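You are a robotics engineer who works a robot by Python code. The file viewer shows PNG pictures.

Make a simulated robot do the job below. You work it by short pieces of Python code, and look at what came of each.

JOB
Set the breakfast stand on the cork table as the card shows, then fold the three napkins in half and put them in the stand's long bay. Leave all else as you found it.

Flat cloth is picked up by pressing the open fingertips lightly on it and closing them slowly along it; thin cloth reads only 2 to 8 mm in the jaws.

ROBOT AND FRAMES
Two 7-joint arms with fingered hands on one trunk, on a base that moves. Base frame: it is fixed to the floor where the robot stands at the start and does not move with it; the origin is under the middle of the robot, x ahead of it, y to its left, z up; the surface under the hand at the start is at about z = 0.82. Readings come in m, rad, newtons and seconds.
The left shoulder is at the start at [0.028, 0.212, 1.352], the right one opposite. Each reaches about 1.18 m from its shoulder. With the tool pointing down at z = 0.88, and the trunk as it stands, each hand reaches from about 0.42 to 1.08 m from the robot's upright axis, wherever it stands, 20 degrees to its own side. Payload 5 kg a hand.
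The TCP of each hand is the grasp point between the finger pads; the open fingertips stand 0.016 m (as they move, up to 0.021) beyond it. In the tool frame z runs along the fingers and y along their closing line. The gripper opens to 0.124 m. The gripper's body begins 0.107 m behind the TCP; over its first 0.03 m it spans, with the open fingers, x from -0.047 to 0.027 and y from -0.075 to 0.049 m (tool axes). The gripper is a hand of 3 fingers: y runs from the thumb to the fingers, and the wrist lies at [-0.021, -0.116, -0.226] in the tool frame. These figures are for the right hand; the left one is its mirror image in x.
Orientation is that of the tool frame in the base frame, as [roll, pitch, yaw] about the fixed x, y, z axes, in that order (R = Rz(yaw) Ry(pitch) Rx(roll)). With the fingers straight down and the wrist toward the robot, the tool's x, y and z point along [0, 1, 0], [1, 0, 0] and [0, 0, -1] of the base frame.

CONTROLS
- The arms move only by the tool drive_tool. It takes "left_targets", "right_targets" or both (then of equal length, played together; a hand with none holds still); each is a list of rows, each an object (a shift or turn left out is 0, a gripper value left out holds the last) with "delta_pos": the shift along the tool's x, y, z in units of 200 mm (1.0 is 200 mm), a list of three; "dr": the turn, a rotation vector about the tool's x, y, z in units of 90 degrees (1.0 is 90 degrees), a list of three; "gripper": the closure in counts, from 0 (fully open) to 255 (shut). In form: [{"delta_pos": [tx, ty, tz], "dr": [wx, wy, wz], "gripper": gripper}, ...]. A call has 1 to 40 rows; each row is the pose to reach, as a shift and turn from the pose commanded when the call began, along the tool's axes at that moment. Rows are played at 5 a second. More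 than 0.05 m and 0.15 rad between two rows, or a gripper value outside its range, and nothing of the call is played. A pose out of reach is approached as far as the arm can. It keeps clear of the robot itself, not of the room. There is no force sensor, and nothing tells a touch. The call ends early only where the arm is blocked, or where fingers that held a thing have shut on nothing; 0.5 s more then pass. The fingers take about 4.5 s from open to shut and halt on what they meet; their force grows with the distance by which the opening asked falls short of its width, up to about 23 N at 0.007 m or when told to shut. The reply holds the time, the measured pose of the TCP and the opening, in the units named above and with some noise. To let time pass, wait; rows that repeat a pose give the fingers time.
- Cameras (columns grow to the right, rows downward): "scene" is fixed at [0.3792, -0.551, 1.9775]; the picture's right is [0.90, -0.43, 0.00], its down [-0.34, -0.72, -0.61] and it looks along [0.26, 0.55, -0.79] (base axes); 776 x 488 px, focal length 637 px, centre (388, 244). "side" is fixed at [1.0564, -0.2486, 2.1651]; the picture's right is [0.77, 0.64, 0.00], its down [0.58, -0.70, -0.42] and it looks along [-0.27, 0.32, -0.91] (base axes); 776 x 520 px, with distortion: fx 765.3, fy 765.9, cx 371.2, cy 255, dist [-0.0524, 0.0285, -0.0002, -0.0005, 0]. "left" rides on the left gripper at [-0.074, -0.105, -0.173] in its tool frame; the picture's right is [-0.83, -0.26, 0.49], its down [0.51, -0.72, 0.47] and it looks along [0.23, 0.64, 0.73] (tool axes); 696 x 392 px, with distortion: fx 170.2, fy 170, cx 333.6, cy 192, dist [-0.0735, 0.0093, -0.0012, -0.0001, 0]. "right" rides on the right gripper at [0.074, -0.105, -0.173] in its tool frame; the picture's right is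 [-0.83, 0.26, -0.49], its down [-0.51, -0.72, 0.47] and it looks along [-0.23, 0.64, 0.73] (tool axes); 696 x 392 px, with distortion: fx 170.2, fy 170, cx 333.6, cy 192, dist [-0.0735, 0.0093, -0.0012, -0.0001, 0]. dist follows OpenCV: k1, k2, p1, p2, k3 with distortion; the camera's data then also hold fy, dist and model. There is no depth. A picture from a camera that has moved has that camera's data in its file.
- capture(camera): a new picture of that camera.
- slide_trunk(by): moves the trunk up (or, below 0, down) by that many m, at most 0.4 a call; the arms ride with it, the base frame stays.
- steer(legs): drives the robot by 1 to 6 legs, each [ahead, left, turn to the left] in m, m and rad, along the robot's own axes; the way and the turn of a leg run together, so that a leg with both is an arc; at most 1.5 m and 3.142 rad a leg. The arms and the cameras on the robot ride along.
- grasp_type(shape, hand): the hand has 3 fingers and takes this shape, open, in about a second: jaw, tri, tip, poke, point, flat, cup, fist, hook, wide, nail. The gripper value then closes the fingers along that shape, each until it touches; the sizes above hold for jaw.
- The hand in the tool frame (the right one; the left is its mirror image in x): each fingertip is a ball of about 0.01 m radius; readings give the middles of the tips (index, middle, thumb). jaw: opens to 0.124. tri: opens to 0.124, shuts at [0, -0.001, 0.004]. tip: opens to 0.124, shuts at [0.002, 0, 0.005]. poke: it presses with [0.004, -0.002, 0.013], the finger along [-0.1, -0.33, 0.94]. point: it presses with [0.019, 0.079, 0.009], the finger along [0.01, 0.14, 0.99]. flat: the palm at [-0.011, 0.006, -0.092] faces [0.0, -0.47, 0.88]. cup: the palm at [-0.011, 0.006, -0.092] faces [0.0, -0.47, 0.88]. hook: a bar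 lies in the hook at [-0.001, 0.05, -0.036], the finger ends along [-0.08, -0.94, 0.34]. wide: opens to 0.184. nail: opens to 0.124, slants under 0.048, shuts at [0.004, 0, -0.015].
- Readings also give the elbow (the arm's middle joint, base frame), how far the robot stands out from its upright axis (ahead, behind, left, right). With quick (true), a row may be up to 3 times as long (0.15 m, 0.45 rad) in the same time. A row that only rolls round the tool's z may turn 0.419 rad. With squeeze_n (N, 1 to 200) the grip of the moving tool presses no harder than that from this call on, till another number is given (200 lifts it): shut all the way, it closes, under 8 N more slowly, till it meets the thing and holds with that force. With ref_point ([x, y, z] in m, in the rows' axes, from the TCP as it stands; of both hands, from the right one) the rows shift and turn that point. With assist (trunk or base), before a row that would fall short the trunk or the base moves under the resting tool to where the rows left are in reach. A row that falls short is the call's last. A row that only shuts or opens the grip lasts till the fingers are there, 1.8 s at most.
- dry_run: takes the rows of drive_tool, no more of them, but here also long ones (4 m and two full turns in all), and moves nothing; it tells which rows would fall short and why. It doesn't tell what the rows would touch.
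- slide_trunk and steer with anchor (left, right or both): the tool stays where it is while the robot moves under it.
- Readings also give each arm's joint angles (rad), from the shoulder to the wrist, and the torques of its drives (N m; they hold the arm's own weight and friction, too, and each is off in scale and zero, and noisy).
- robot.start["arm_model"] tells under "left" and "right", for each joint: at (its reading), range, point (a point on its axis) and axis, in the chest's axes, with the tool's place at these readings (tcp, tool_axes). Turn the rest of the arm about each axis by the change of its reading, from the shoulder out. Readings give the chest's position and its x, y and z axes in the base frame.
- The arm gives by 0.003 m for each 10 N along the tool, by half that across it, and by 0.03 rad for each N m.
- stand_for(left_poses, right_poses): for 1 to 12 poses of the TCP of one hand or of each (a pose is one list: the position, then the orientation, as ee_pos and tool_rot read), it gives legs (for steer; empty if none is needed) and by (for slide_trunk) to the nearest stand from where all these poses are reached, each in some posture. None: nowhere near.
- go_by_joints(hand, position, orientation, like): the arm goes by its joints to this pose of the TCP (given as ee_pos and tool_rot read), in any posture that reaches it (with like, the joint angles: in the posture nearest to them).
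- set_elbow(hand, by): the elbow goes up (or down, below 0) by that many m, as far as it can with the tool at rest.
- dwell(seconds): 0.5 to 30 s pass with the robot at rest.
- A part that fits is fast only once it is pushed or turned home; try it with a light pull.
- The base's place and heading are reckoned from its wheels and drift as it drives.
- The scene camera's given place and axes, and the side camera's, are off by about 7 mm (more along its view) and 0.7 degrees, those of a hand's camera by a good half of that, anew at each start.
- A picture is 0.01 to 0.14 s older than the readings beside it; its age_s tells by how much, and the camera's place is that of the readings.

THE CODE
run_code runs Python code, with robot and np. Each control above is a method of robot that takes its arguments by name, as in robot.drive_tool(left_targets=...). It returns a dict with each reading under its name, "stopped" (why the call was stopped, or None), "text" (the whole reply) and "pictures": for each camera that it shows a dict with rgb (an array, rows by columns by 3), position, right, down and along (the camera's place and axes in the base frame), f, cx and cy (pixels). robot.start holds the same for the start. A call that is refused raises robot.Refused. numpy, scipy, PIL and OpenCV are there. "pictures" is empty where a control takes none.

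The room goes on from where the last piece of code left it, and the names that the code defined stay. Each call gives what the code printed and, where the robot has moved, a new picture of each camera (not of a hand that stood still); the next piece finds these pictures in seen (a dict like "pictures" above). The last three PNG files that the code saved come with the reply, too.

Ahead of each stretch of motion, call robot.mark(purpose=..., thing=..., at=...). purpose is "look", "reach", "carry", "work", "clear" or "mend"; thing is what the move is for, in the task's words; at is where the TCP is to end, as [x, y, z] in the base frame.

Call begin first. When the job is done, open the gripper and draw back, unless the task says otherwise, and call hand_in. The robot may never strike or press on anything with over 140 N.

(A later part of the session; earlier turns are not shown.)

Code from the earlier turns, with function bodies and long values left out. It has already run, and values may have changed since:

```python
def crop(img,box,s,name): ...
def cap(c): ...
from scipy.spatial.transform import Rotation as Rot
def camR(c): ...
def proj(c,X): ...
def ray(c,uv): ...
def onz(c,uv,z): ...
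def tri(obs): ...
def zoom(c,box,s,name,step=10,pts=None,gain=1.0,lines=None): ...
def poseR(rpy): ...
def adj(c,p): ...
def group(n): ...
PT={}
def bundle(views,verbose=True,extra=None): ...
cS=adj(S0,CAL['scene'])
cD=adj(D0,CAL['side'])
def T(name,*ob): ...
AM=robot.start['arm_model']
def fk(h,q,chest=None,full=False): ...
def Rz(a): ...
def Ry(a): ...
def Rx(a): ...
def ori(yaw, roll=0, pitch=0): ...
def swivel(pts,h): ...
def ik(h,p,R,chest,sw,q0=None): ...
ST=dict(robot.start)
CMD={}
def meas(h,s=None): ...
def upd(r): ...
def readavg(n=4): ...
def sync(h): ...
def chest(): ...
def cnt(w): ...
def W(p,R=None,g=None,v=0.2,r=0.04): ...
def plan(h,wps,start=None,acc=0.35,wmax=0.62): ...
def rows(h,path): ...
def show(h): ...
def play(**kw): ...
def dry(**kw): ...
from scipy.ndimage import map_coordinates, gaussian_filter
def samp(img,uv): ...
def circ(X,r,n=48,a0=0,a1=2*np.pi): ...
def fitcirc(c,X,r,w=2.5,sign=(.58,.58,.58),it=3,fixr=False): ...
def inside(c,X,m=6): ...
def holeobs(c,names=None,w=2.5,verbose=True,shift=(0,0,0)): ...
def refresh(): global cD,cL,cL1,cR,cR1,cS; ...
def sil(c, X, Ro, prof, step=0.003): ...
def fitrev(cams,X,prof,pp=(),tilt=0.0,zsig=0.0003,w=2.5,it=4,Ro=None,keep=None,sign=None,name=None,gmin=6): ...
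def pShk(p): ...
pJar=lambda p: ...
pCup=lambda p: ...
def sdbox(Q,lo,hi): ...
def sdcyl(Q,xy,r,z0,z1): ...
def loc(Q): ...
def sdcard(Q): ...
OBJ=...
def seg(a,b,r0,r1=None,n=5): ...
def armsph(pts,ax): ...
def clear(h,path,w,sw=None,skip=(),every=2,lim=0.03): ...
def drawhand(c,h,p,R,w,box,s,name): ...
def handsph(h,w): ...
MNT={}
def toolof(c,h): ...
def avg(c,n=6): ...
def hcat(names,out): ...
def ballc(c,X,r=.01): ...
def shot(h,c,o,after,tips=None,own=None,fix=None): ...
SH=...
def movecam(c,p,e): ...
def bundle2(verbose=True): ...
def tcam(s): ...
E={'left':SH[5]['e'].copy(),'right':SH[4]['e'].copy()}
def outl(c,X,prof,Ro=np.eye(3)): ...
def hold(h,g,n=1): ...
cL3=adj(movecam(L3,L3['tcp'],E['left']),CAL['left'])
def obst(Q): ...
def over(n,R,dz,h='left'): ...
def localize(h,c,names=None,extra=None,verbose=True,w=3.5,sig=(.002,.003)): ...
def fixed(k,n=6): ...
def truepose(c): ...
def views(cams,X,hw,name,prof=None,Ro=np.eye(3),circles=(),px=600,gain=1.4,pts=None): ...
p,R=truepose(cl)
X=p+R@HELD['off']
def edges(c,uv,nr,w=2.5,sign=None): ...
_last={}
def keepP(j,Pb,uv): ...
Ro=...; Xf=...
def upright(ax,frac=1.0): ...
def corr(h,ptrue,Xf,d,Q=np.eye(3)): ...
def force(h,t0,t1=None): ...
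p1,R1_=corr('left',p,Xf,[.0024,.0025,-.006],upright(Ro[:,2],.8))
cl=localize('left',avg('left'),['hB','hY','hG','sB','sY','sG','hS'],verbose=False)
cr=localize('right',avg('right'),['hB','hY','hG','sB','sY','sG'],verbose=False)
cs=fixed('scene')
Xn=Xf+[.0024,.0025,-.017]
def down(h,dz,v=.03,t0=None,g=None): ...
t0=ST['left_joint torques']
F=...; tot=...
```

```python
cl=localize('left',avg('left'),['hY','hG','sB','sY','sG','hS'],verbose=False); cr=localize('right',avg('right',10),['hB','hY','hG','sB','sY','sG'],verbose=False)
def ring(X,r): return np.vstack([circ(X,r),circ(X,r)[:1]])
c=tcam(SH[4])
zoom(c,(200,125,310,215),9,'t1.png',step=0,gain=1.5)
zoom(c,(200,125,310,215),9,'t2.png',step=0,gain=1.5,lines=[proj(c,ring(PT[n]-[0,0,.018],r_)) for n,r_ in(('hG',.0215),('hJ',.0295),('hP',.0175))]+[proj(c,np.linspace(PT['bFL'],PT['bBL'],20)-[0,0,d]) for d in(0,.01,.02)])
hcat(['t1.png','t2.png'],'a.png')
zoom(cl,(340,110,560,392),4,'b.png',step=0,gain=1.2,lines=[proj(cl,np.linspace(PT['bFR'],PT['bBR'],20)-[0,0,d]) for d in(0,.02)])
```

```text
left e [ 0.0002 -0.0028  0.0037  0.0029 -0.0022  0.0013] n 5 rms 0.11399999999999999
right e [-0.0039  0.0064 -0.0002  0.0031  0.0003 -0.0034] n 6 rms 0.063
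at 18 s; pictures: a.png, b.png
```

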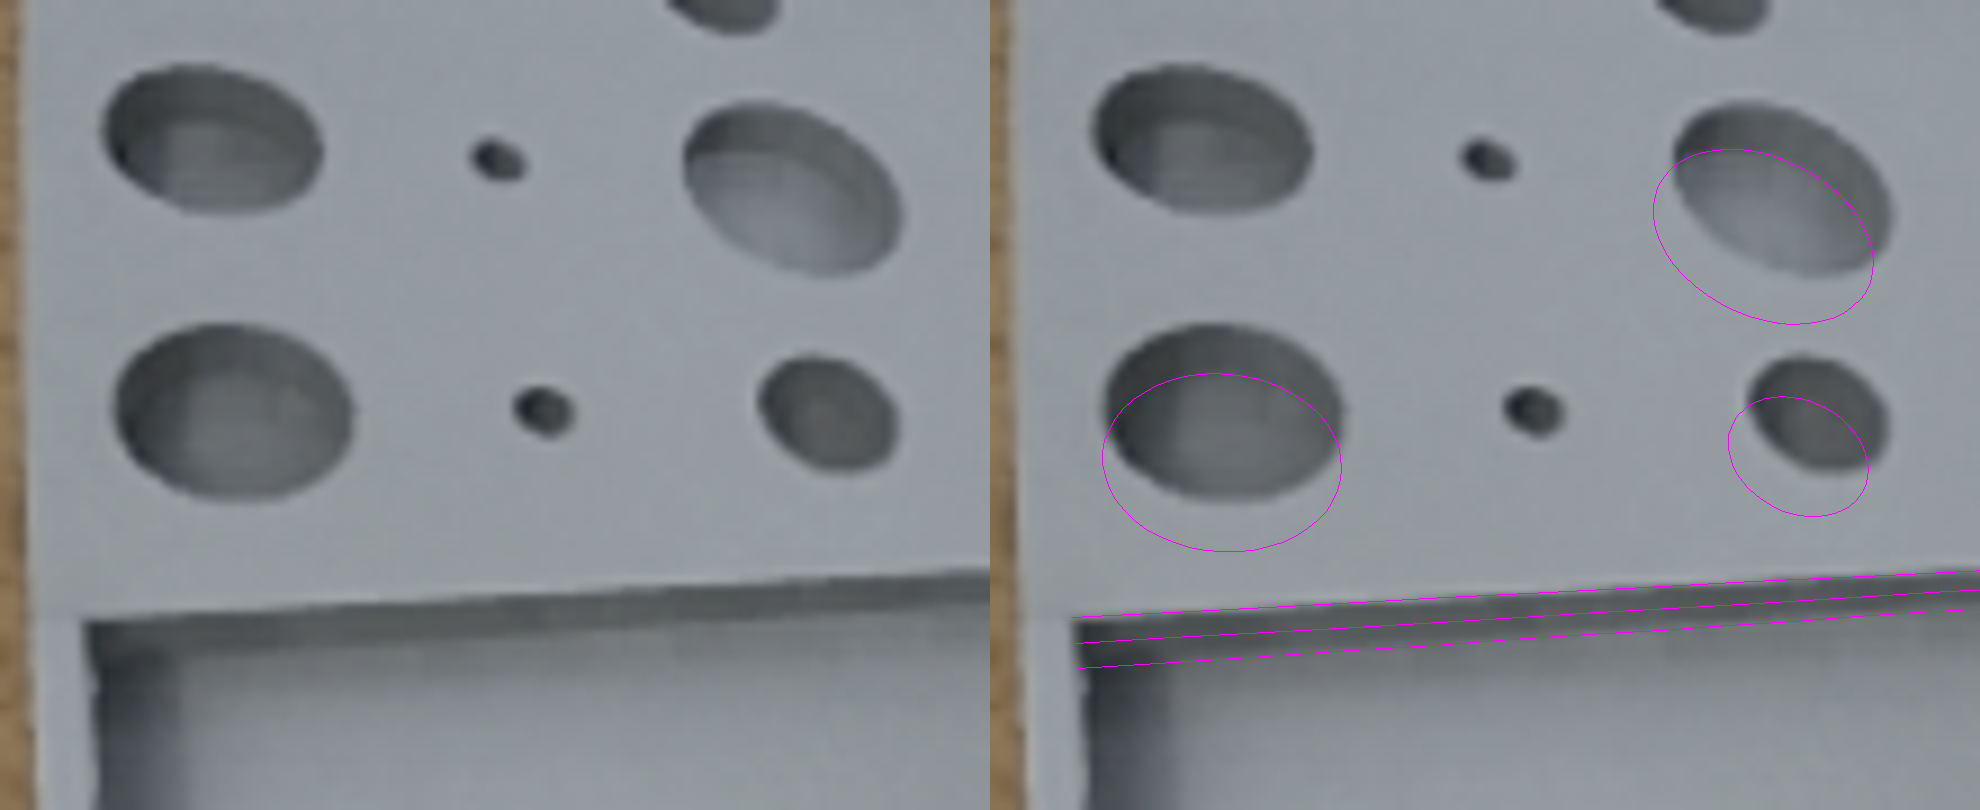

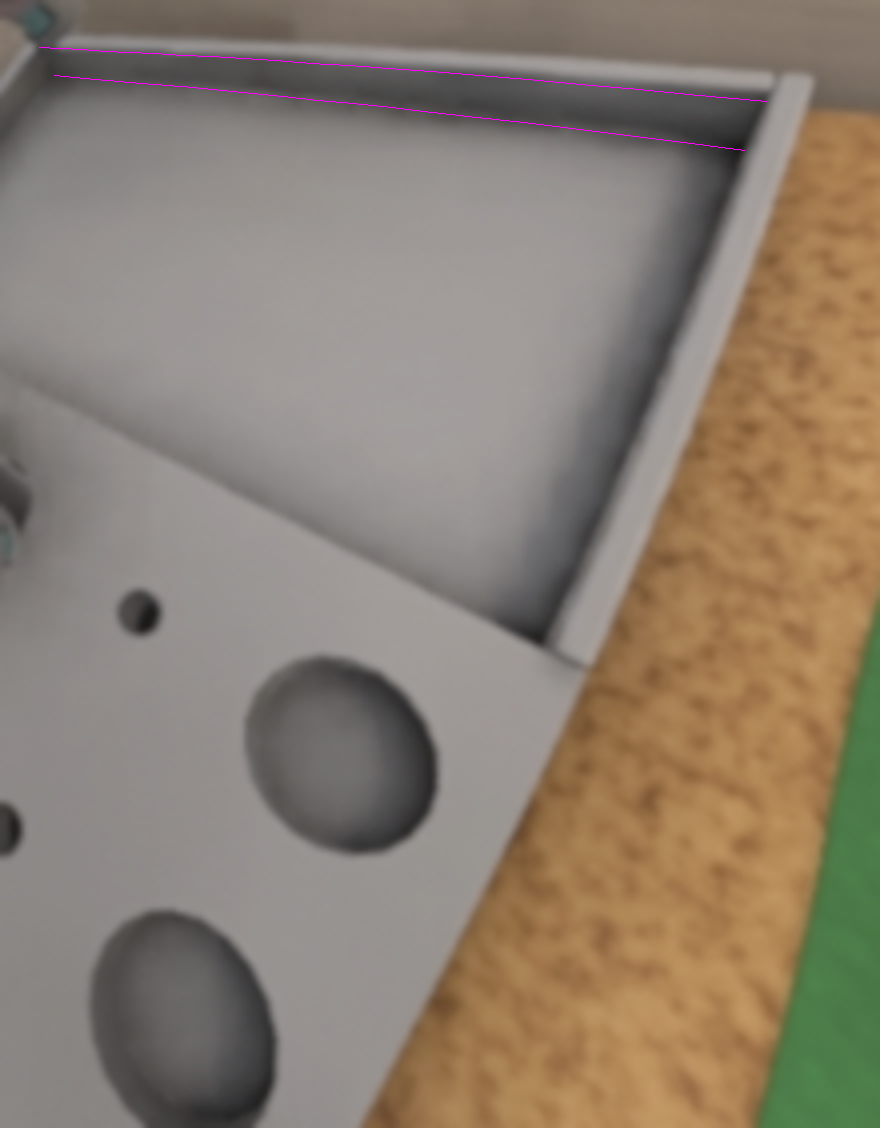

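```python
robot.mark(purpose='work',thing='pepper shaker: press home and check',at=CMD['left'][0].tolist())
F=down('left',.003,t0=t0)
F=down('left',-.0095,t0=t0,v=.02)
cr=localize('right',avg('right'),['hB','hY','hG','sB','sY','sG'],verbose=False); cs=fixed('scene')
Xn=np.array([*PT['hP'][:2],.831])
views([cr,cs],Xn+[0,0,.035],.05,'a.png',(Xn,pShk((.016,.067))),circles=[(PT['hP'],.0175)])
```

```text
left pos [ 1.0377 -0.1437  0.8734] err mm [-0.9 -0.4  5.9] rot err [-0.002 -0.007 -0.   ] w 0.0227 elbow [0.5831, 0.1699, 0.978] q [0.82, 0.244, -0.576, 1.534, 0.564, -1.211, -0.028] t 18.4
   F [-0.8 -0.9 11.5] [[-0.0088, 0.0185, 0.0047], [0.015, 0.02, 0.0043], [-0.0008, -0.0241, 0.0034]]
left pos [ 1.0392 -0.1422  0.8772] err mm [0.6 1.1 0.2] rot err [ 0.    -0.001 -0.001] w 0.0225 elbow [0.585, 0.17, 0.9788] q [0.827, 0.246, -0.574, 1.539, 0.567, -1.223, -0.024] t 19.4
   F [ 0.   0.3 -0. ] [[-0.0088, 0.0185, 0.0047], [0.017, 0.0204, 0.0048], [-0.0004, -0.0244, 0.0042]]
right e [-0.0041  0.0063 -0.      0.0033  0.0002 -0.0033] n 6 rms 0.056999999999999995
at 19 s; pictures: scene, left, side, a.png
```

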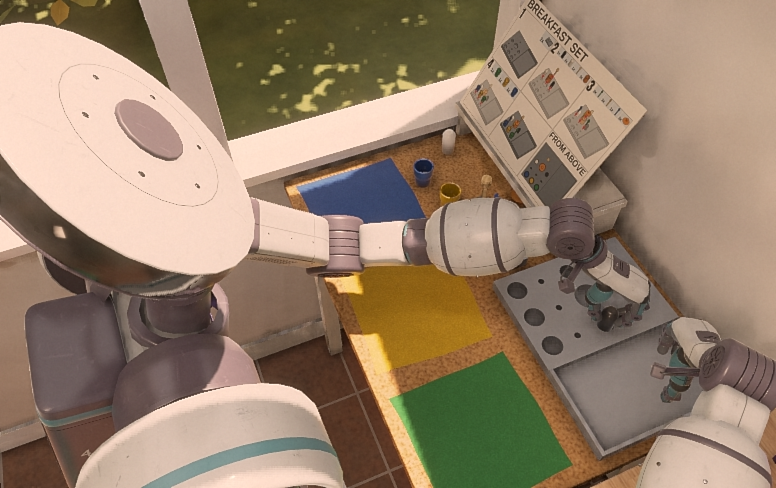

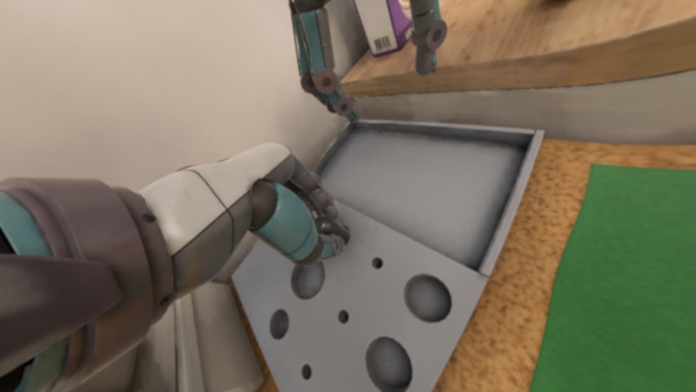

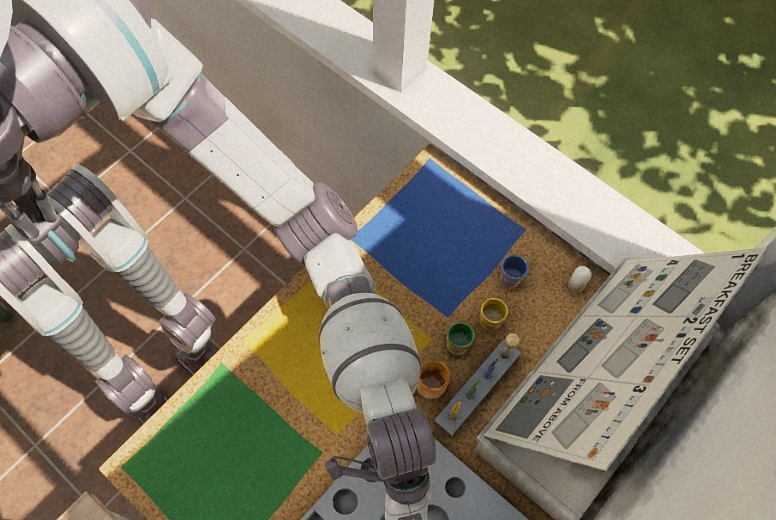

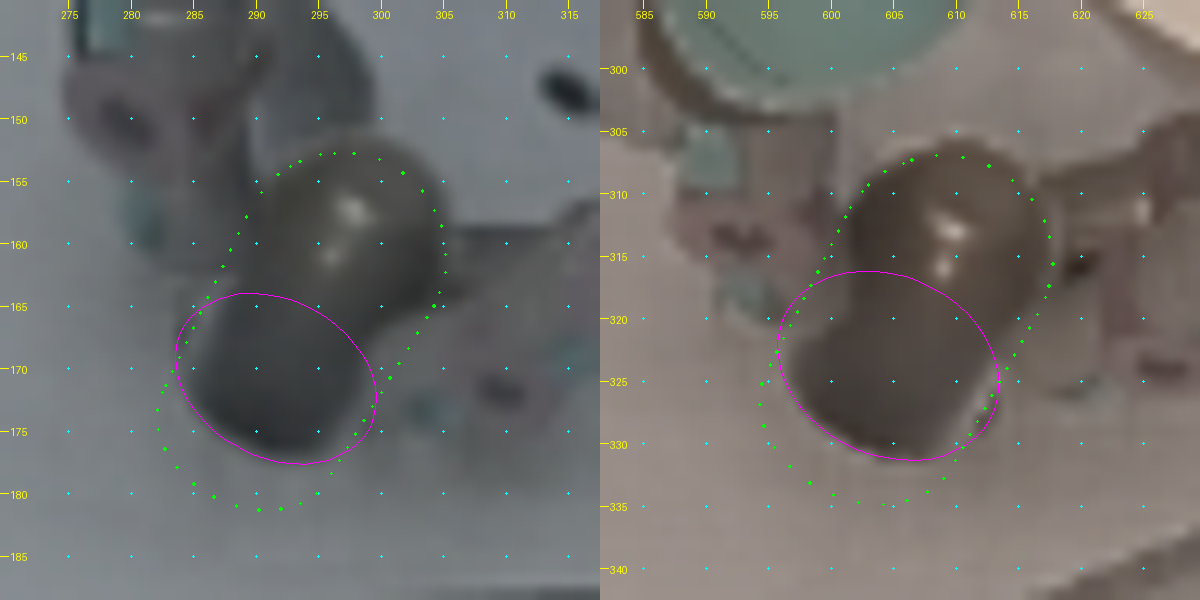

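```python
r=play(left=plan('left',[W(CMD['left'][0]+[0,0,-.0165],g=255,v=.02)]),squeeze_n=25); print(force('left',t0),ST['left_fingertips'])
cr=localize('right',avg('right'),['hB','hY','hG','sB','sY','sG'],verbose=False); cs=fixed('scene')
def keepD(j,Pb,uv):
    m=(Pb[:,2]>.051)&((uv[:,0]>296)&(uv[:,1]<156) if j==0 else (uv[:,0]>606)&(uv[:,1]<310)); return m
Xf,Ro,_=fitrev([cr,cs],Xn,pShk((.016,.067)),zsig=.01,w=1.6,keep=keepD,sign=(.58,.58,.58),name='a.png')
```

```text
left pos [ 1.0387 -0.1432  0.8724] err mm [ 0.1  0.1 11.9] rot err [-0.001 -0.009 -0.   ] w 0.0221 elbow [0.583, 0.1688, 0.9781] q [0.822, 0.244, -0.576, 1.527, 0.564, -1.206, -0.03] t 20.9
[-1.   0.3 21.3] [[-0.0094, 0.0156, 0.0049], [0.0167, 0.0187, 0.0036], [-0.0005, -0.0239, 0.0036]]
right e [-0.004   0.0064 -0.0002  0.0031  0.0003 -0.0035] n 6 rms 0.051000000000000004
fit [ 1.0403 -0.1444  0.832 ] axis [-0.  0.  1.] shape [] med res [(7, np.float64(0.23)), (7, np.float64(0.06))]
at 21 s; pictures: scene, left, side, a.png
```

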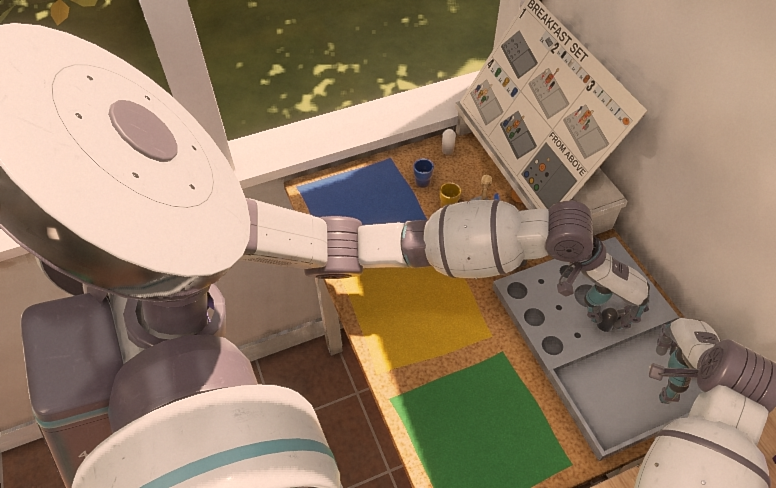

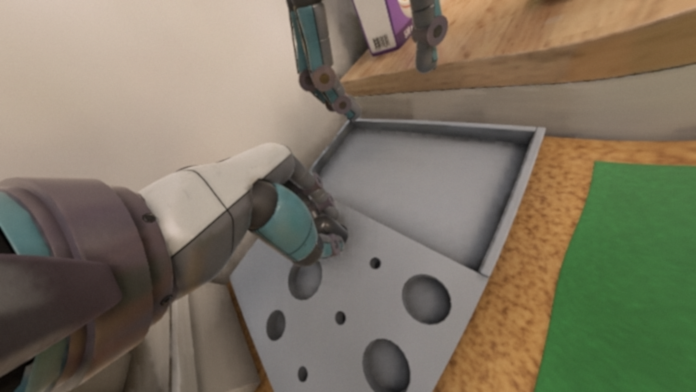

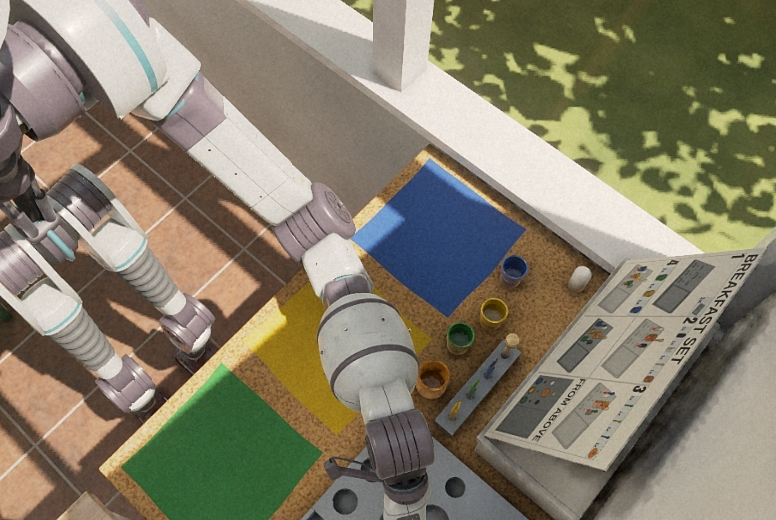

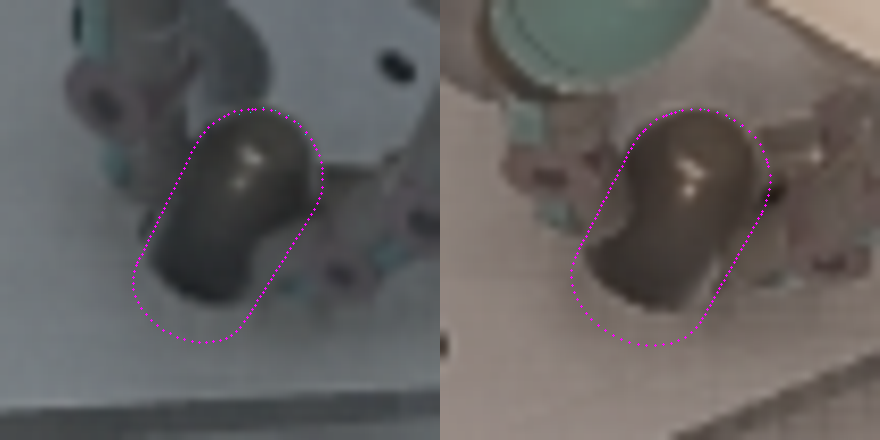

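```python
F=down('left',-.0158,t0=t0,v=.04)
OBJ['pep']=[*PT['hP'][:2],.016,.899]
for yaw,roll in[(90,0),(85,-10),(85,-20),(75,-20),(70,-30),(100,-10)]:
    Rg=ori(yaw,roll); G=np.array([.9946,.4499,.866])-Rg@[.003,0,.004]
    print(yaw,roll,end=' '); clear('left',[(G+[0,0,.03],Rg),(G,Rg)],.05,40,every=1,lim=.04)
for yaw,roll in[(0,-15),(20,-15),(40,-15),(60,-15),(0,0),(30,0)]:
    Rg=ori(yaw,roll); G=np.array([*PT['hS'][:2],.874])-Rg@[.003,0,.004]
    print(yaw,roll,end=' '); clear('left',[(G+[0,0,.03],Rg),(G,Rg)],.05,40,every=1,lim=.05,skip=('stand','table'))
```

```text
left pos [ 1.0384 -0.1425  0.8756] err mm [-0.2  0.8 -0.7] rot err [ 0.    -0.001 -0.001] w 0.0213 elbow [0.584, 0.1702, 0.9791] q [0.824, 0.246, -0.574, 1.539, 0.565, -1.222, -0.024] t 22.7
   F [-0.2  0.1  0.2] [[-0.0094, 0.0156, 0.0049], [0.0163, 0.0193, 0.0047], [-0.0002, -0.0235, 0.0027]]
90 0 left rows 2 sw 40 ik err 0.0 q end [ 0.79  0.61 -0.26  1.32  0.01 -1.77  1.49] [(('hand', 'sill'), -0.003, 1), (('hand', 'salt'), 0.007, 1), (('hand', 'shelf'), 0.013, 1), (('hand', 'card'), 0.016, 1), (('hand', 'legL'), 0.024, 1), (('hand', 'table'), 0.033, 1)]
85 -10 left rows 2 sw 40 ik err 0.0 q end [ 0.66  0.63 -0.17  1.47  0.02 -1.62  1.52] [(('hand', 'sill'), -0.005, 1), (('hand', 'salt'), 0.007, 1), (('hand', 'shelf'), 0.018, 0), (('hand', 'legL'), 0.026, 0), (('hand', 'card'), 0.027, 0), (('hand', 'table'), 0.031, 1)]
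85 -20 left rows 2 sw 40 ik err 0.0 q end [ 0.55  0.63 -0.1   1.56  0.01 -1.48  1.62] [(('hand', 'sill'), -0.008, 1), (('hand', 'salt'), 0.007, 1), (('hand', 'shelf'), 0.019, 0), (('hand', 'legL'), 0.027, 1), (('hand', 'table'), 0.029, 1), (('hand', 'card'), 0.032, 0)]
75 -20 left rows 2 sw 40 ik err 0.0 q end [ 0.51  0.65 -0.05  1.58  0.09 -1.37  1.45] [(('hand', 'sill'), -0.009, 1), (('hand', 'salt'), 0.007, 1), (('hand', 'shelf'), 0.013, 0), (('hand', 'legL'), 0.021, 1), (('hand', 'card'), 0.025, 0), (('hand', 'table'), 0.029, 1)]
70 -30 left rows 2 sw 40 ik err 0.0 q end [ 0.4   0.64  0.05  1.62  0.16 -1.15  1.44] [(('hand', 'sill'), -0.011, 1), (('hand', 'salt'), 0.008, 1), (('hand', 'shelf'), 0.011, 0), (('hand', 'legL'), 0.019, 0), (('hand', 'card'), 0.026, 0), (('hand', 'table'), 0.027, 1)]
100 -10 left rows 2 sw 40 ik err 0.0 q end [ 0.74  0.61 -0.24  1.39 -0.01 -1.76  1.74] [(('hand', 'sill'), -0.002, 1), (('hand', 'salt'), 0.007, 1), (('hand', 'shelf'), 0.021, 0), (('hand', 'table'), 0.031, 1), (('hand', 'card'), 0.033, 0), (('hand', 'legL'), 0.036, 1)]
0 -15 left rows 2 sw 40 ik err 0.0 q end [ 0.76  0.47 -0.54  1.64  0.53 -1.18  0.62] [(('hand', 'card'), 0.012, 1), (('hand', 'shelf'), 0.025, 1), (('hand', 'legR'), 0.035, 1)]
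20 -15 left rows 2 sw 40 ik err 0.0 q end [ 0.76  0.45 -0.6   1.69  0.27 -1.31  1.05] [(('hand', 'shelf'), 0.011, 1), (('hand', 'card'), 0.012, 1), (('hand', 'legR'), 0.017, 1)]
40 -15 left rows 2 sw 40 ik err 0.0 q end [ 0.8   0.4  -0.67  1.68  0.08 -1.5   1.41] [(('hand', 'shelf'), -0.001, 1), (('hand', 'legR'), 0.005, 1), (('hand', 'card'), 0.008, 0)]
60 -15 left rows 2 sw 40 ik err 0.0 q end [ 0.85  0.34 -0.74  1.62 -0.03 -1.72  1.72] [(('hand', 'shelf'), -0.007, 1), (('hand', 'card'), -0.001, 0), (('hand', 'legR'), -0.0, 1), (('hand', 'spY'), 0.049, 1)]
0 0 left rows 2 sw 40 ik err 0.0 q end [ 0.82  0.42 -0.62  1.65  0.31 -1.35  0.61] [(('hand', 'card'), 0.039, 1), (('hand', 'shelf'), 0.041, 1), (('hand', 'legR'), 0.046, 1)]
30 0 left rows 2 sw 40 ik err 0.0 q end [ 0.87  0.36 -0.71  1.6   0.08 -1.61  1.12] [(('hand', 'shelf'), 0.014, 1), (('hand', 'legR'), 0.02, 1), (('hand', 'card'), 0.026, 0)]
at 23 s; pictures: scene, left, side
```

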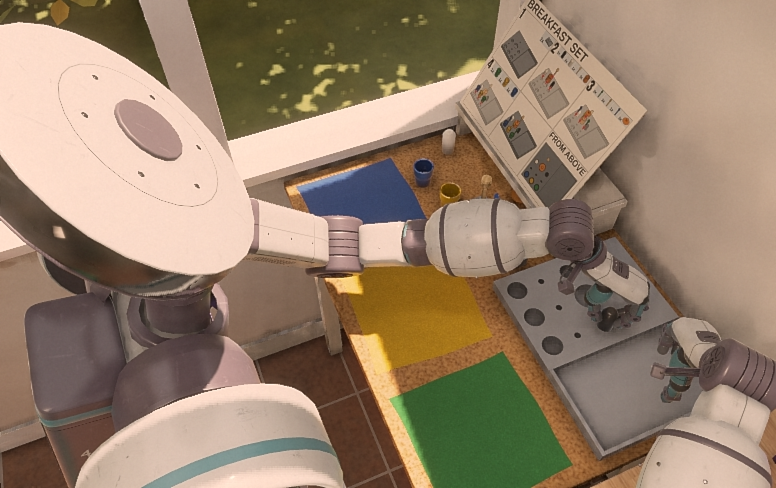

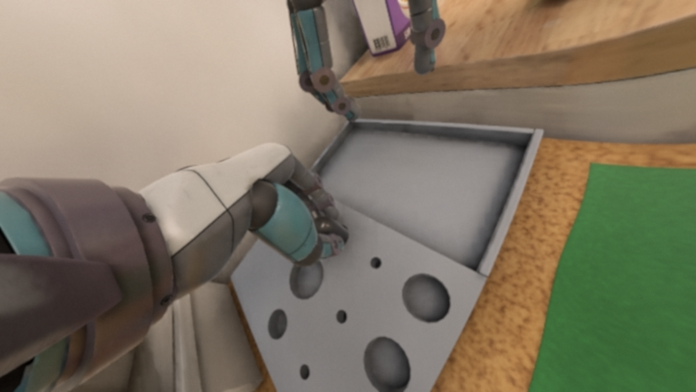

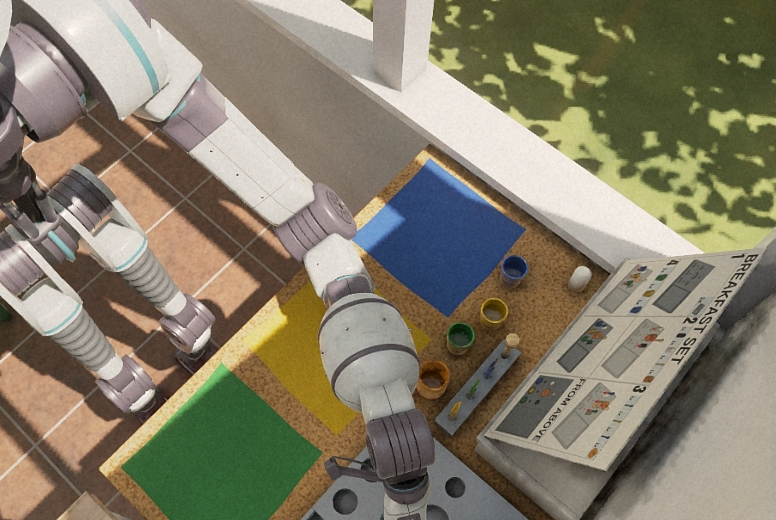

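```python
c=cL3
print('sill edge',[onz(c,u,.878) for u in [(275,271),(400,311),(545,353)]])
print('sill edge',[onz(cS,u,.878) for u in [(340,151),(440,121)]],[onz(cD,u,.878) for u in [(540,212),(600,256)]])
T('junction',(cS,(457,116)),(tcam(SH[0]),(161,38)))
res=[]
Hs=handsph('left',.048)
for yaw in list(range(-110,-39,10))+list(range(60,131,10)):
  for roll in range(-40,41,10):
    for pitch in(-12,-6,0,6,12):
        R=ori(yaw,roll,pitch); G=np.array([.9946,.4499,.868])-R@[.003,0,.004]
        wr=G+R@[.0213,-.1158,-.2255]
        if np.linalg.norm(wr-[.2975,.07,1.352])>.87: continue
        best=(9,'')
        for dz in(0,.02,.05):
            Q=Hs[:,:3]@R.T+G+[0,0,dz]
            for k,d in obst(Q).items():
                if k in('salt',): continue
                best=min(best,((d-Hs[:,3]).min(),k))
        best=min(best,(.606-wr[1]-.073,'pane'))
        res.append((round(best[0],4),best[1],yaw,roll,pitch,wr.round(3)))
res.sort(key=lambda r:-r[0])
for pt in(-12,-6,0,6,12): print([r for r in res if r[4]==pt][:4])
```

```text
sill edge [array([1.0039, 0.498 , 0.878 ]), array([0.8498, 0.5003, 0.878 ]), array([0.7667, 0.5029, 0.878 ])]
sill edge [array([0.7279, 0.5069, 0.878 ]), array([0.9965, 0.5008, 0.878 ])] [array([0.8599, 0.5054, 0.878 ]), array([1.    , 0.5011, 0.878 ])]
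junction [1.0439 0.4969 0.8791] 0.4
[(np.float64(0.0089), 'sill', 110, -40, -12, array([0.915, 0.25 , 1.01 ])), (np.float64(0.0084), 'shelf', 120, -30, -12, array([0.975, 0.252, 1.032])), (np.float64(0.0081), 'sill', 110, -30, -12, array([0.941, 0.259, 1.032])), (np.float64(0.0078), 'shelf', 120, -40, -12, array([0.951, 0.239, 1.01 ]))]
[(np.float64(0.009), 'sill', 120, -40, -6, array([0.932, 0.253, 1.022])), (np.float64(0.0082), 'sill', 120, -30, -6, array([0.957, 0.267, 1.046])), (np.float64(0.0076), 'sill', 110, -40, -6, array([0.898, 0.267, 1.022])), (np.float64(0.0075), 'sill', 120, -20, -6, array([0.985, 0.284, 1.065]))]
[(np.float64(0.0097), 'shelf', -70, 40, 0, array([0.83 , 0.513, 1.056])), (np.float64(0.0081), 'pane', -70, 30, 0, array([0.862, 0.525, 1.076])), (np.float64(0.0077), 'sill', 120, -40, 0, array([0.913, 0.269, 1.032])), (np.float64(0.0068), 'sill', 120, -30, 0, array([0.939, 0.284, 1.058]))]
[(np.float64(0.0086), 'sill', -80, 30, 6, array([0.876, 0.522, 1.085])), (np.float64(0.0086), 'sill', -80, 40, 6, array([0.84 , 0.515, 1.064])), (np.float64(0.0085), 'sill', 130, -40, 6, array([0.924, 0.272, 1.04 ])), (np.float64(0.0076), 'shelf', -70, 40, 6, array([0.831, 0.488, 1.064]))]
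[(np.float64(0.0095), 'sill', -80, 40, 12, array([0.84 , 0.489, 1.07 ])), (np.float64(0.0094), 'sill', -80, 30, 12, array([0.876, 0.496, 1.092])), (np.float64(0.0093), 'sill', -80, 20, 12, array([0.916, 0.503, 1.108])), (np.float64(0.0084), 'sill', -110, 10, 12, array([0.993, 0.52 , 1.116]))]
at 23 s; pictures: none, as the robot has not moved
```

```python
for yaw,roll,pitch in[(-70,40,0),(-72,35,4),(-74,35,6),(-75,30,8),(-72,40,5)]:
    Rg=ori(yaw,roll,pitch); G=np.array([.9946,.4499,.868])-Rg@[.003,0,.004]
    for sw in(35,48):
        print(yaw,roll,pitch,end=' '); clear('left',[(G+[-.01,0,.05],Rg),(G,Rg)],.048,sw,every=1,lim=.035)
for yaw in(-70,-55,-40,-25):
    Rg=ori(yaw,35,6); G=np.array([*PT['hS'][:2],.876])-Rg@[.003,0,.004]
    print(yaw,end=' '); clear('left',[(G+[0,0,.03],Rg),(G,Rg)],.048,40,every=1,lim=.05,skip=('table',))
```

```text
-70 40 0 left rows 2 sw 35 ik err 0.0 q end [ 0.46  0.65  0.23  1.4   1.25 -1.15 -1.83] [(('hand', 'salt'), 0.007, 1), (('hand', 'sill'), 0.01, 1), (('hand', 'shelf'), 0.017, 1), (('arm', 'pane'), 0.02, 0), (('hand', 'table'), 0.028, 1), (('hand', 'card'), 0.028, 0)]
-70 40 0 left rows 2 sw 48 ik err 0.0 q end [ 0.43  0.79  0.06  1.4   1.39 -1.   -1.79] [(('hand', 'salt'), 0.007, 1), (('hand', 'sill'), 0.01, 1), (('hand', 'shelf'), 0.017, 1), (('arm', 'pane'), 0.02, 0), (('hand', 'table'), 0.028, 1), (('hand', 'card'), 0.028, 0), (('arm', 'post'), 0.033, 0)]
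-72 35 4 left rows 2 sw 35 ik err 0.0 q end [ 0.51  0.66  0.19  1.38  1.17 -1.23 -1.75] [(('hand', 'salt'), 0.007, 1), (('hand', 'sill'), 0.01, 1), (('hand', 'shelf'), 0.015, 1), (('arm', 'pane'), 0.025, 0), (('hand', 'table'), 0.026, 1), (('hand', 'card'), 0.028, 0)]
-72 35 4 left rows 2 sw 48 ik err 0.0 q end [ 0.49  0.8   0.02  1.38  1.32 -1.09 -1.7 ] [(('hand', 'salt'), 0.007, 1), (('hand', 'sill'), 0.01, 1), (('hand', 'shelf'), 0.015, 1), (('arm', 'pane'), 0.025, 0), (('hand', 'table'), 0.026, 1), (('hand', 'card'), 0.028, 0)]
-74 35 6 left rows 2 sw 35 ik err 0.0 q end [ 0.51  0.66  0.18  1.39  1.15 -1.24 -1.76] [(('hand', 'salt'), 0.007, 1), (('hand', 'sill'), 0.01, 1), (('hand', 'shelf'), 0.016, 1), (('hand', 'table'), 0.025, 1), (('hand', 'card'), 0.028, 0), (('arm', 'pane'), 0.029, 0)]
-74 35 6 left rows 2 sw 48 ik err 0.0 q end [ 0.49  0.8   0.01  1.39  1.29 -1.1  -1.7 ] [(('hand', 'salt'), 0.007, 1), (('hand', 'sill'), 0.01, 1), (('hand', 'shelf'), 0.016, 1), (('hand', 'table'), 0.025, 1), (('hand', 'card'), 0.028, 0), (('arm', 'pane'), 0.028, 0)]
-75 30 8 left rows 2 sw 35 ik err 0.0 q end [ 0.57  0.67  0.14  1.35  1.11 -1.32 -1.7 ] [(('hand', 'salt'), 0.006, 1), (('hand', 'sill'), 0.01, 1), (('hand', 'shelf'), 0.014, 1), (('hand', 'table'), 0.025, 1), (('hand', 'card'), 0.028, 0), (('arm', 'pane'), 0.029, 0)]
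-75 30 8 left rows 2 sw 48 ik err 0.0 q end [ 0.56  0.81 -0.04  1.35  1.26 -1.18 -1.65] [(('hand', 'salt'), 0.006, 1), (('hand', 'sill'), 0.01, 1), (('hand', 'shelf'), 0.014, 1), (('hand', 'table'), 0.025, 1), (('hand', 'card'), 0.028, 0), (('arm', 'pane'), 0.029, 0)]
-72 40 5 left rows 2 sw 35 ik err 0.0 q end [ 0.46  0.65  0.21  1.43  1.15 -1.15 -1.78] [(('hand', 'salt'), 0.007, 1), (('hand', 'sill'), 0.01, 1), (('hand', 'shelf'), 0.016, 1), (('hand', 'table'), 0.025, 1), (('hand', 'card'), 0.027, 0)]
-72 40 5 left rows 2 sw 48 ik err 0.0 q end [ 0.43  0.79  0.05  1.43  1.29 -1.   -1.73] [(('hand', 'salt'), 0.007, 1), (('hand', 'sill'), 0.01, 1), (('hand', 'shelf'), 0.016, 1), (('hand', 'table'), 0.025, 1), (('hand', 'card'), 0.027, 0), (('arm', 'pane'), 0.034, 0)]
-70 left rows 2 sw 40 ik err 0.0 q end [ 0.73  0.46 -0.58  1.72  0.54 -1.09 -0.78] [(('hand', 'stand'), 0.008, 1), (('hand', 'shelf'), 0.03, 0), (('hand', 'legR'), 0.033, 1), (('hand', 'card'), 0.04, 0)]
-55 left rows 2 sw 40 ik err 0.0 q end [ 0.75  0.43 -0.64  1.72  0.3  -1.16 -0.44] [(('hand', 'stand'), 0.008, 1), (('hand', 'shelf'), 0.035, 0), (('hand', 'legR'), 0.039, 0), (('hand', 'card'), 0.047, 0)]
-40 left rows 2 sw 40 ik err 0.0 q end [ 0.79  0.39 -0.7   1.7   0.1  -1.29 -0.15] [(('hand', 'stand'), 0.008, 1), (('hand', 'shelf'), 0.043, 0), (('hand', 'legR'), 0.047, 0)]
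-25 left rows 2 sw 40 ik err 0.0 q end [ 0.84  0.34 -0.76  1.63 -0.03 -1.45  0.1 ] [(('hand', 'stand'), 0.008, 1), (('hand', 'pep'), 0.049, 1)]
at 23 s; pictures: none, as the robot has not moved
```

```python
Rg=ori(-72,35,3); GS=np.array([.9946,.4499,.8645])-Rg@[.003,0,.004]; G=GS-np.array([.0025,-.0024,0])
p0=CMD['left'][0]
robot.mark(purpose='clear',thing='pepper shaker',at=(p0+[0,0,.06]).tolist())
r=play(left=plan('left',[W(p0+[0,0,-.002],g=255,v=.02)])+[(p0+[0,0,-.002],CMD['left'][1],cnt(.048))],squeeze_n=12)
p0=CMD['left'][0]
pL=plan('left',[W(p0+[0,0,.06],v=.12,r=.03),W([.93,.05,1.03],ori(-45,12),r=.1),W([.93,.36,1.02],Rg,r=.08),W(G+[-.012,-.003,.075],Rg,v=.15,r=.02),W(G+[-.005,0,.047],Rg,v=.08)])
clear('left',pL,.048,42,lim=.04); dry(left=pL)
robot.mark(purpose='reach',thing='salt shaker',at=G.tolist())
r=play(left=pL); print(ST['chest position'],ST['left_joint torques'])
```

```text
left pos [ 1.0383 -0.1422  0.8747] err mm [-0.3  1.1  0.4] rot err [ 0.    -0.001 -0.001] w 0.0473 elbow [0.584, 0.1702, 0.9791] q [0.824, 0.246, -0.574, 1.538, 0.567, -1.22, -0.026] t 25.2
left rows 24 sw 42 ik err 0.0 q end [ 0.49  0.77  0.13  1.44  1.27 -1.21 -1.67] [(('hand', 'pep'), 0.008, 0), (('hand', 'salt'), 0.011, 23), (('hand', 'shelf'), 0.017, 23), (('hand', 'stand'), 0.018, 0), (('arm', 'pane'), 0.019, 23), (('hand', 'sill'), 0.025, 23), (('hand', 'card'), 0.027, 22)]
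every row is in reach
left fingertips at the last pose, as now bent (base frame): [[0.992, 0.419, 0.904], [1.01, 0.425, 0.918], [0.974, 0.486, 0.913]]
STOPPED: stopped in row 17 (left hand): the arm was blocked; the commanded pose is now the measured one
clock: 28.9
left_ee_pos: [0.9311, 0.2871, 1.0236]
left_tool_rot: [-3.125, -0.518, 0.428]
left_gripper_width: 0.0473
left_shape: jaw
left_fingertips: [[-0.0074, 0.0339, 0.005], [0.0154, 0.0338, 0.0054], [0.0, -0.0365, 0.0051]]
left_joint angles: [0.463, 1.009, -0.103, 1.927, 1.232, -1.107, -0.955]
left_joint torques: [26.06, 33.31, 14.88, 7.75, 0.06, 0.89, 0.63]
left_elbow: [0.3911, 0.475, 1.1091]
right_ee_pos: [1.0228, -0.3111, 0.9591]
right_tool_rot: [-3.14, -0.003, 2.44]
right_gripper_width: 0.0694
right_shape: jaw
right_fingertips: [[0.0082, 0.0437, 0.0053], [-0.0152, 0.0438, 0.0044], [0.001, -0.0448, 0.0036]]
right_joint angles: [1.019, 0.684, -0.742, 1.614, 1.154, -1.196, -0.276]
right_joint torques: [52.9, 10.61, 22.43, 9.01, 0.64, 1.32, 0.06]
right_elbow: [0.5921, -0.6342, 1.0971]
left joints allow a turn about the tool's z of: [2.967, -4.712]
trunk travel left (down, up): [-0.535, 0.029]
robot x, y, heading: [0.2706, -0.1418, 0.006]
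stands out: [0.82, 0.26, 0.7, 0.59]
chest position: [0.2802, -0.1412, 1.3563]
chest axes: [[0.9727, 0.0023, -0.2321], [-0.0021, 1.0, 0.0009], [0.2321, -0.0004, 0.9727]]
stopped in row 17 (left hand): the arm was blocked; the commanded pose is now the measured one
left pos [0.9311 0.2871 1.0236] err mm [ -51.5 -163.5  110.5] rot err [-0.062  0.076  0.095] w 0.0473 elbow [0.3911, 0.475, 1.1091] q [0.463, 1.009, -0.103, 1.927, 1.232, -1.107, -0.955] t 28.9
[0.2802, -0.1412, 1.3563] [26.06, 33.31, 14.88, 7.75, 0.06, 0.89, 0.63]
at 29 s; pictures: scene, left, side
```

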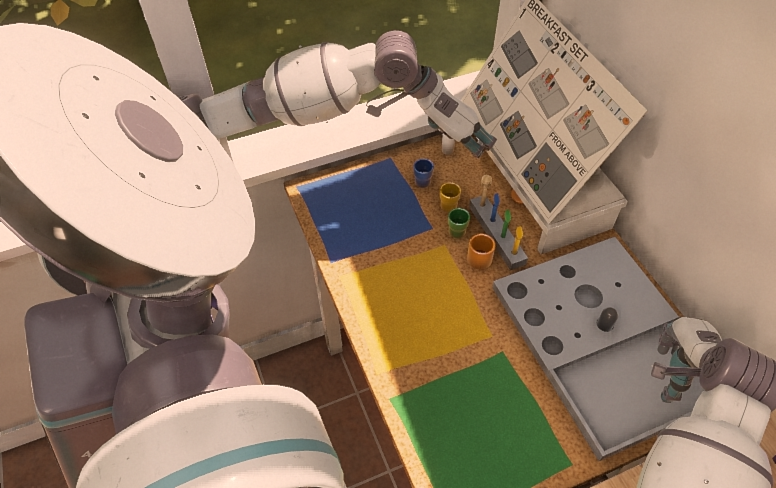

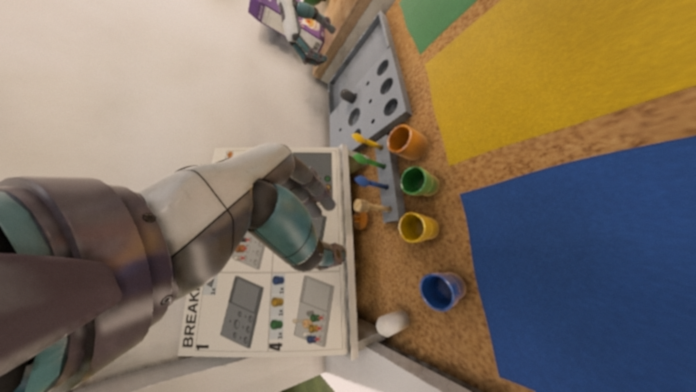

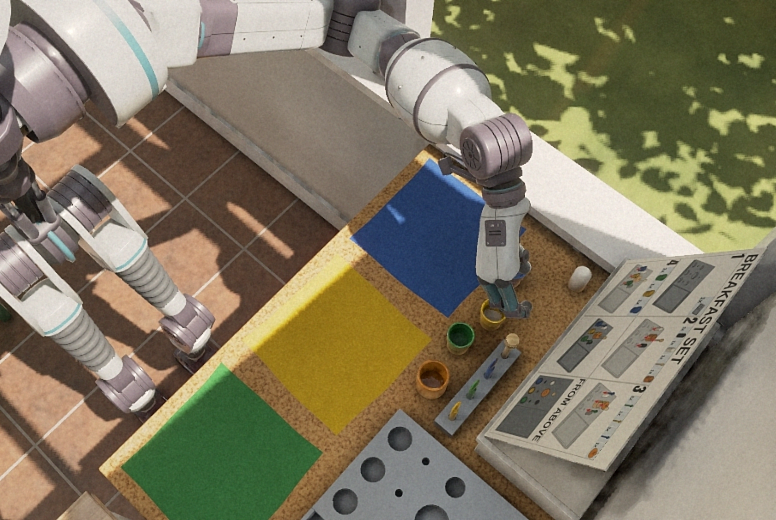

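```python
def sw_now(h): return swivel(fk(h,ST[h+'_joint angles'],chest(),True)[2],h)
print(sw_now('left'))
sync('left')
def simq(h,q,path,Wt=np.ones(7),k=0.,qn=None,sub=3):
    q=np.array(q,float); out=[]; ch=chest()
    for p,R,*_ in path:
        for it in range(sub):
            a,B,pts,ax=fk(h,q,ch,True); J=np.vstack([np.cross(ax,a-pts).T,ax.T]); e=np.r_[p-a,Rot.from_matrix(R@B.T).as_rotvec()]
            Wi=np.diag(1/Wt); Jp=Wi@J.T@np.linalg.inv(J@Wi@J.T+1e-6*np.eye(6)); q=q+Jp@e
            if k and it==0: q=q+(np.eye(7)-Jp@J)@(k*(qn-q))
        out.append(q.copy())
    return out
def pose_of(h,q): return fk(h,q,chest())
qA=[.414,.653,.339,2.353,.773,-1.908,.25]; qB=[.564,.771,.08,1.66,1.127,-1.48,-.541]; qC=[.682,.777,-.017,1.171,1.319,-1.515,-1.265]; qD=[.866,.237,-.588,1.564,.55,-1.307,.005]
qE=[.834,.246,-.572,1.55,.571,-1.241,-.019]; qF=[.824,.246,-.574,1.538,.567,-1.22,-.026]; qG=ST['left_joint angles']
qRa=[.977,.726,-.663,2.196,.623,-1.738,.887]; qRb=[1.016,.686,-.74,1.613,1.157,-1.194,-.279]
def pth(h,qa,qb,mid=()):
    p,R=pose_of(h,qb); return plan(h,list(mid)+[W(p,R)],start=pose_of(h,qa))
DATA=[('left',qA,qB,pth('left',qA,qB)),('left',qB,qC,pth('left',qB,qC)),('left',qC,qD,pth('left',qC,qD,[W([.925,.30,1.02],ori(-45),r=.1),W([1.0,-.09,1.0],ori(-35),r=.08)])),
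 ('left',qF,qG,pth('left',qF,qG,[W([.93,.05,1.03],ori(-45,12),r=.1)])),('right',qRa,qRb,pth('right',qRa,qRb))]
sw=lambda h,q:round(swivel(fk(h,q,chest(),True)[2],h),1)
for h,a,b,p in DATA: print(h,sw(h,a),'->',sw(h,b),'pinv',sw(h,simq(h,a,p)[-1]))
_,_,pts,ax=fk('left',qG,chest(),True); Sx=armsph(pts,ax); print('post clearance now',(obst(Sx[:,:3])['post']-Sx[:,3]).round(3))
Q=simq('left',qF,pL)
for i in range(10,24):
    _,_,pts,ax=fk('left',Q[i],chest(),True); Sx=armsph(pts,ax); print(i,pL[i][0],sw('left',Q[i]),(obst(Sx[:,:3])['post']-Sx[:,3]).min().round(3))
```

```text
59.557517876535506
left 30.3 -> 40.3 pinv 33.9
left 40.3 -> 42.5 pinv 42.2
left 42.5 -> 30.8 pinv 27.7
left 30.4 -> 59.6 pinv 60.9
right 53.5 -> 56.3 pinv 56.8
post clearance now [0.289 0.22  0.151 0.082 0.013 0.003 0.018 0.034 0.018 0.023 0.029 0.036 0.053 0.084 0.116 0.15  0.324 0.327 0.331]
10 [0.9314 0.1158 1.0266] 47.8 0.081
11 [0.93   0.1551 1.0266] 50.8 0.057
12 [0.93   0.1944 1.0253] 53.7 0.036
13 [0.93   0.2337 1.0241] 56.7 0.019
14 [0.93   0.273  1.0228] 59.6 0.004
15 [0.931  0.3122 1.0199] 62.1 -0.003
16 [0.9351 0.3477 1.0118] 63.7 -0.002
17 [0.9412 0.3744 1.0008] 63.7 -0.001
18 [0.95   0.398  0.9855] 63.2 -0.004
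19 [0.9605 0.4186 0.9672] 62.2 -0.004
20 [0.9707 0.438  0.9494] 61.1 -0.002
21 [0.9768 0.4472 0.9352] 60.4 0.002
22 [0.9808 0.4499 0.9203] 59.8 0.006
23 [0.9826 0.4506 0.9131] 59.6 0.009
at 29 s; pictures: none, as the robot has not moved
```

```python
def clear(h,path,w,dsw=(0,),skip=(),lim=0.03,q0=None,Hs=None,ret=False):
    q0=np.array(ST[h+'_joint angles']) if q0 is None else q0; Q=simq(h,q0,path); H_=handsph(h,w) if Hs is None else Hs; best={}; sws=[]; cam=9
    lo,hi=np.array(AM[h]['range']).T
    for i,((p,R,*_),q) in enumerate(zip(path,Q)):
        _,_,pts,ax=fk(h,q,chest(),True); sws.append(swivel(pts,h)); A=[armsph(pts,ax)]
        n=pts[5]-pts[1]; n/=np.linalg.norm(n)
        for d in(-7,7): A.append(np.c_[(A[0][:,:3]-pts[1])@Rot.from_rotvec(n*np.radians(d)).as_matrix().T+pts[1],A[0][:,3]])
        Sh=np.c_[H_[:,:3]@R.T+p+E[h][:3],H_[:,3]]
        cp=p+R@MNT[h][0]; cam=min(cam,(np.linalg.norm(A[0][13:16,:3]-cp,axis=1)-.09).min())
        for part,S in(('hand',Sh),('arm',np.vstack(A))):
            ob=obst(S[:,:3])
            o2='right' if h=='left' else 'left'; p2,R2_,pts2,ax2=fk(o2,ST[o2+'_joint angles'],chest(),True); H2=handsph(o2,ST[o2+'_gripper_width']); S2_=np.vstack([np.c_[H2[:,:3]@R2_.T+p2,H2[:,3]],armsph(pts2,ax2)])
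            ob['other']=(np.linalg.norm(S[:,None,:3]-S2_[None,:,:3],axis=2)-S2_[None,:,3]).min(1)
            for k,d in ob.items():
                d=(d-S[:,3]).min()
                if k not in skip and d<best.get((part,k),(9,))[0]: best[(part,k)]=(round(float(d),3),i)
    Q=np.array(Q); marg=np.minimum(Q-lo,hi-Q).min(0)
    print(h,'rows',len(path),'sw %d..%d end %d'%(min(sws),max(sws),sws[-1]),'q',Q[-1].round(2),'limit margin %.2f (j%d)'%(marg.min(),marg.argmin()+1),'cam-forearm %.3f'%cam,[(k[0]+':'+k[1],)+v for k,v in sorted(best.items(),key=lambda kv:kv[1][0]) if v[0]<lim])
    return (Q[-1],best) if ret else Q[-1]
robot.mark(purpose='mend',thing='left elbow away from the window post',at=CMD['left'][0].tolist())
r=upd(robot.set_elbow(hand='left',by=-0.10)); show('left'); print(sw_now('left'),r['text'][-300:])
sync('left')
pL=plan('left',[W([.945,.38,1.005],Rg,v=.14,r=.05),W(G+[-.012,-.003,.075],Rg,v=.12,r=.02),W(G+[-.005,0,.047],Rg,v=.08)])
q=clear('left',pL+plan('left',[W(G)],start=pL[-1][:2]),.048,lim=.06); dry(left=pL)
```

```text
left pos [0.9315 0.2879 1.0235] err mm [ 0.4  0.8 -0.1] rot err [-0.004 -0.004 -0.002] w 0.0473 elbow [0.418, 0.3839, 1.0071] q [0.471, 0.7, 0.133, 1.925, 1.07, -1.407, -1.098] t 30.4
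37.036641235303115 2]
right_elbow: [0.592, -0.6349, 1.097]
trunk travel left (down, up): [-0.535, 0.029]
robot x, y, heading: [0.2705, -0.1418, 0.006]
stands out: [0.82, 0.26, 0.61, 0.59]
chest position: [0.2795, -0.1396, 1.3563]
chest axes: [[0.9727, 0.002, -0.2319], [-0.0021, 1.0, -0.0002], [0.2319, 0.0007, 0.9728]]
left rows 15 sw 37..39 end 37 q [ 0.5   0.69  0.16  1.37  1.22 -1.2  -1.76] limit margin 0.60 (j4) cam-forearm 0.003 [('hand:salt', 0.007, 13), ('hand:sill', 0.01, 14), ('hand:shelf', 0.012, 12), ('arm:pane', 0.018, 11), ('hand:table', 0.023, 14), ('hand:card', 0.024, 9), ('arm:post', 0.037, 7), ('hand:cupB', 0.04, 14), ('hand:legL', 0.054, 14), ('arm:sill', 0.056, 14)]
every row is in reach
left fingertips at the last pose, as now bent (base frame): [[0.991, 0.417, 0.903], [1.01, 0.423, 0.917], [0.973, 0.485, 0.912]]
at 30 s; pictures: scene, side
```

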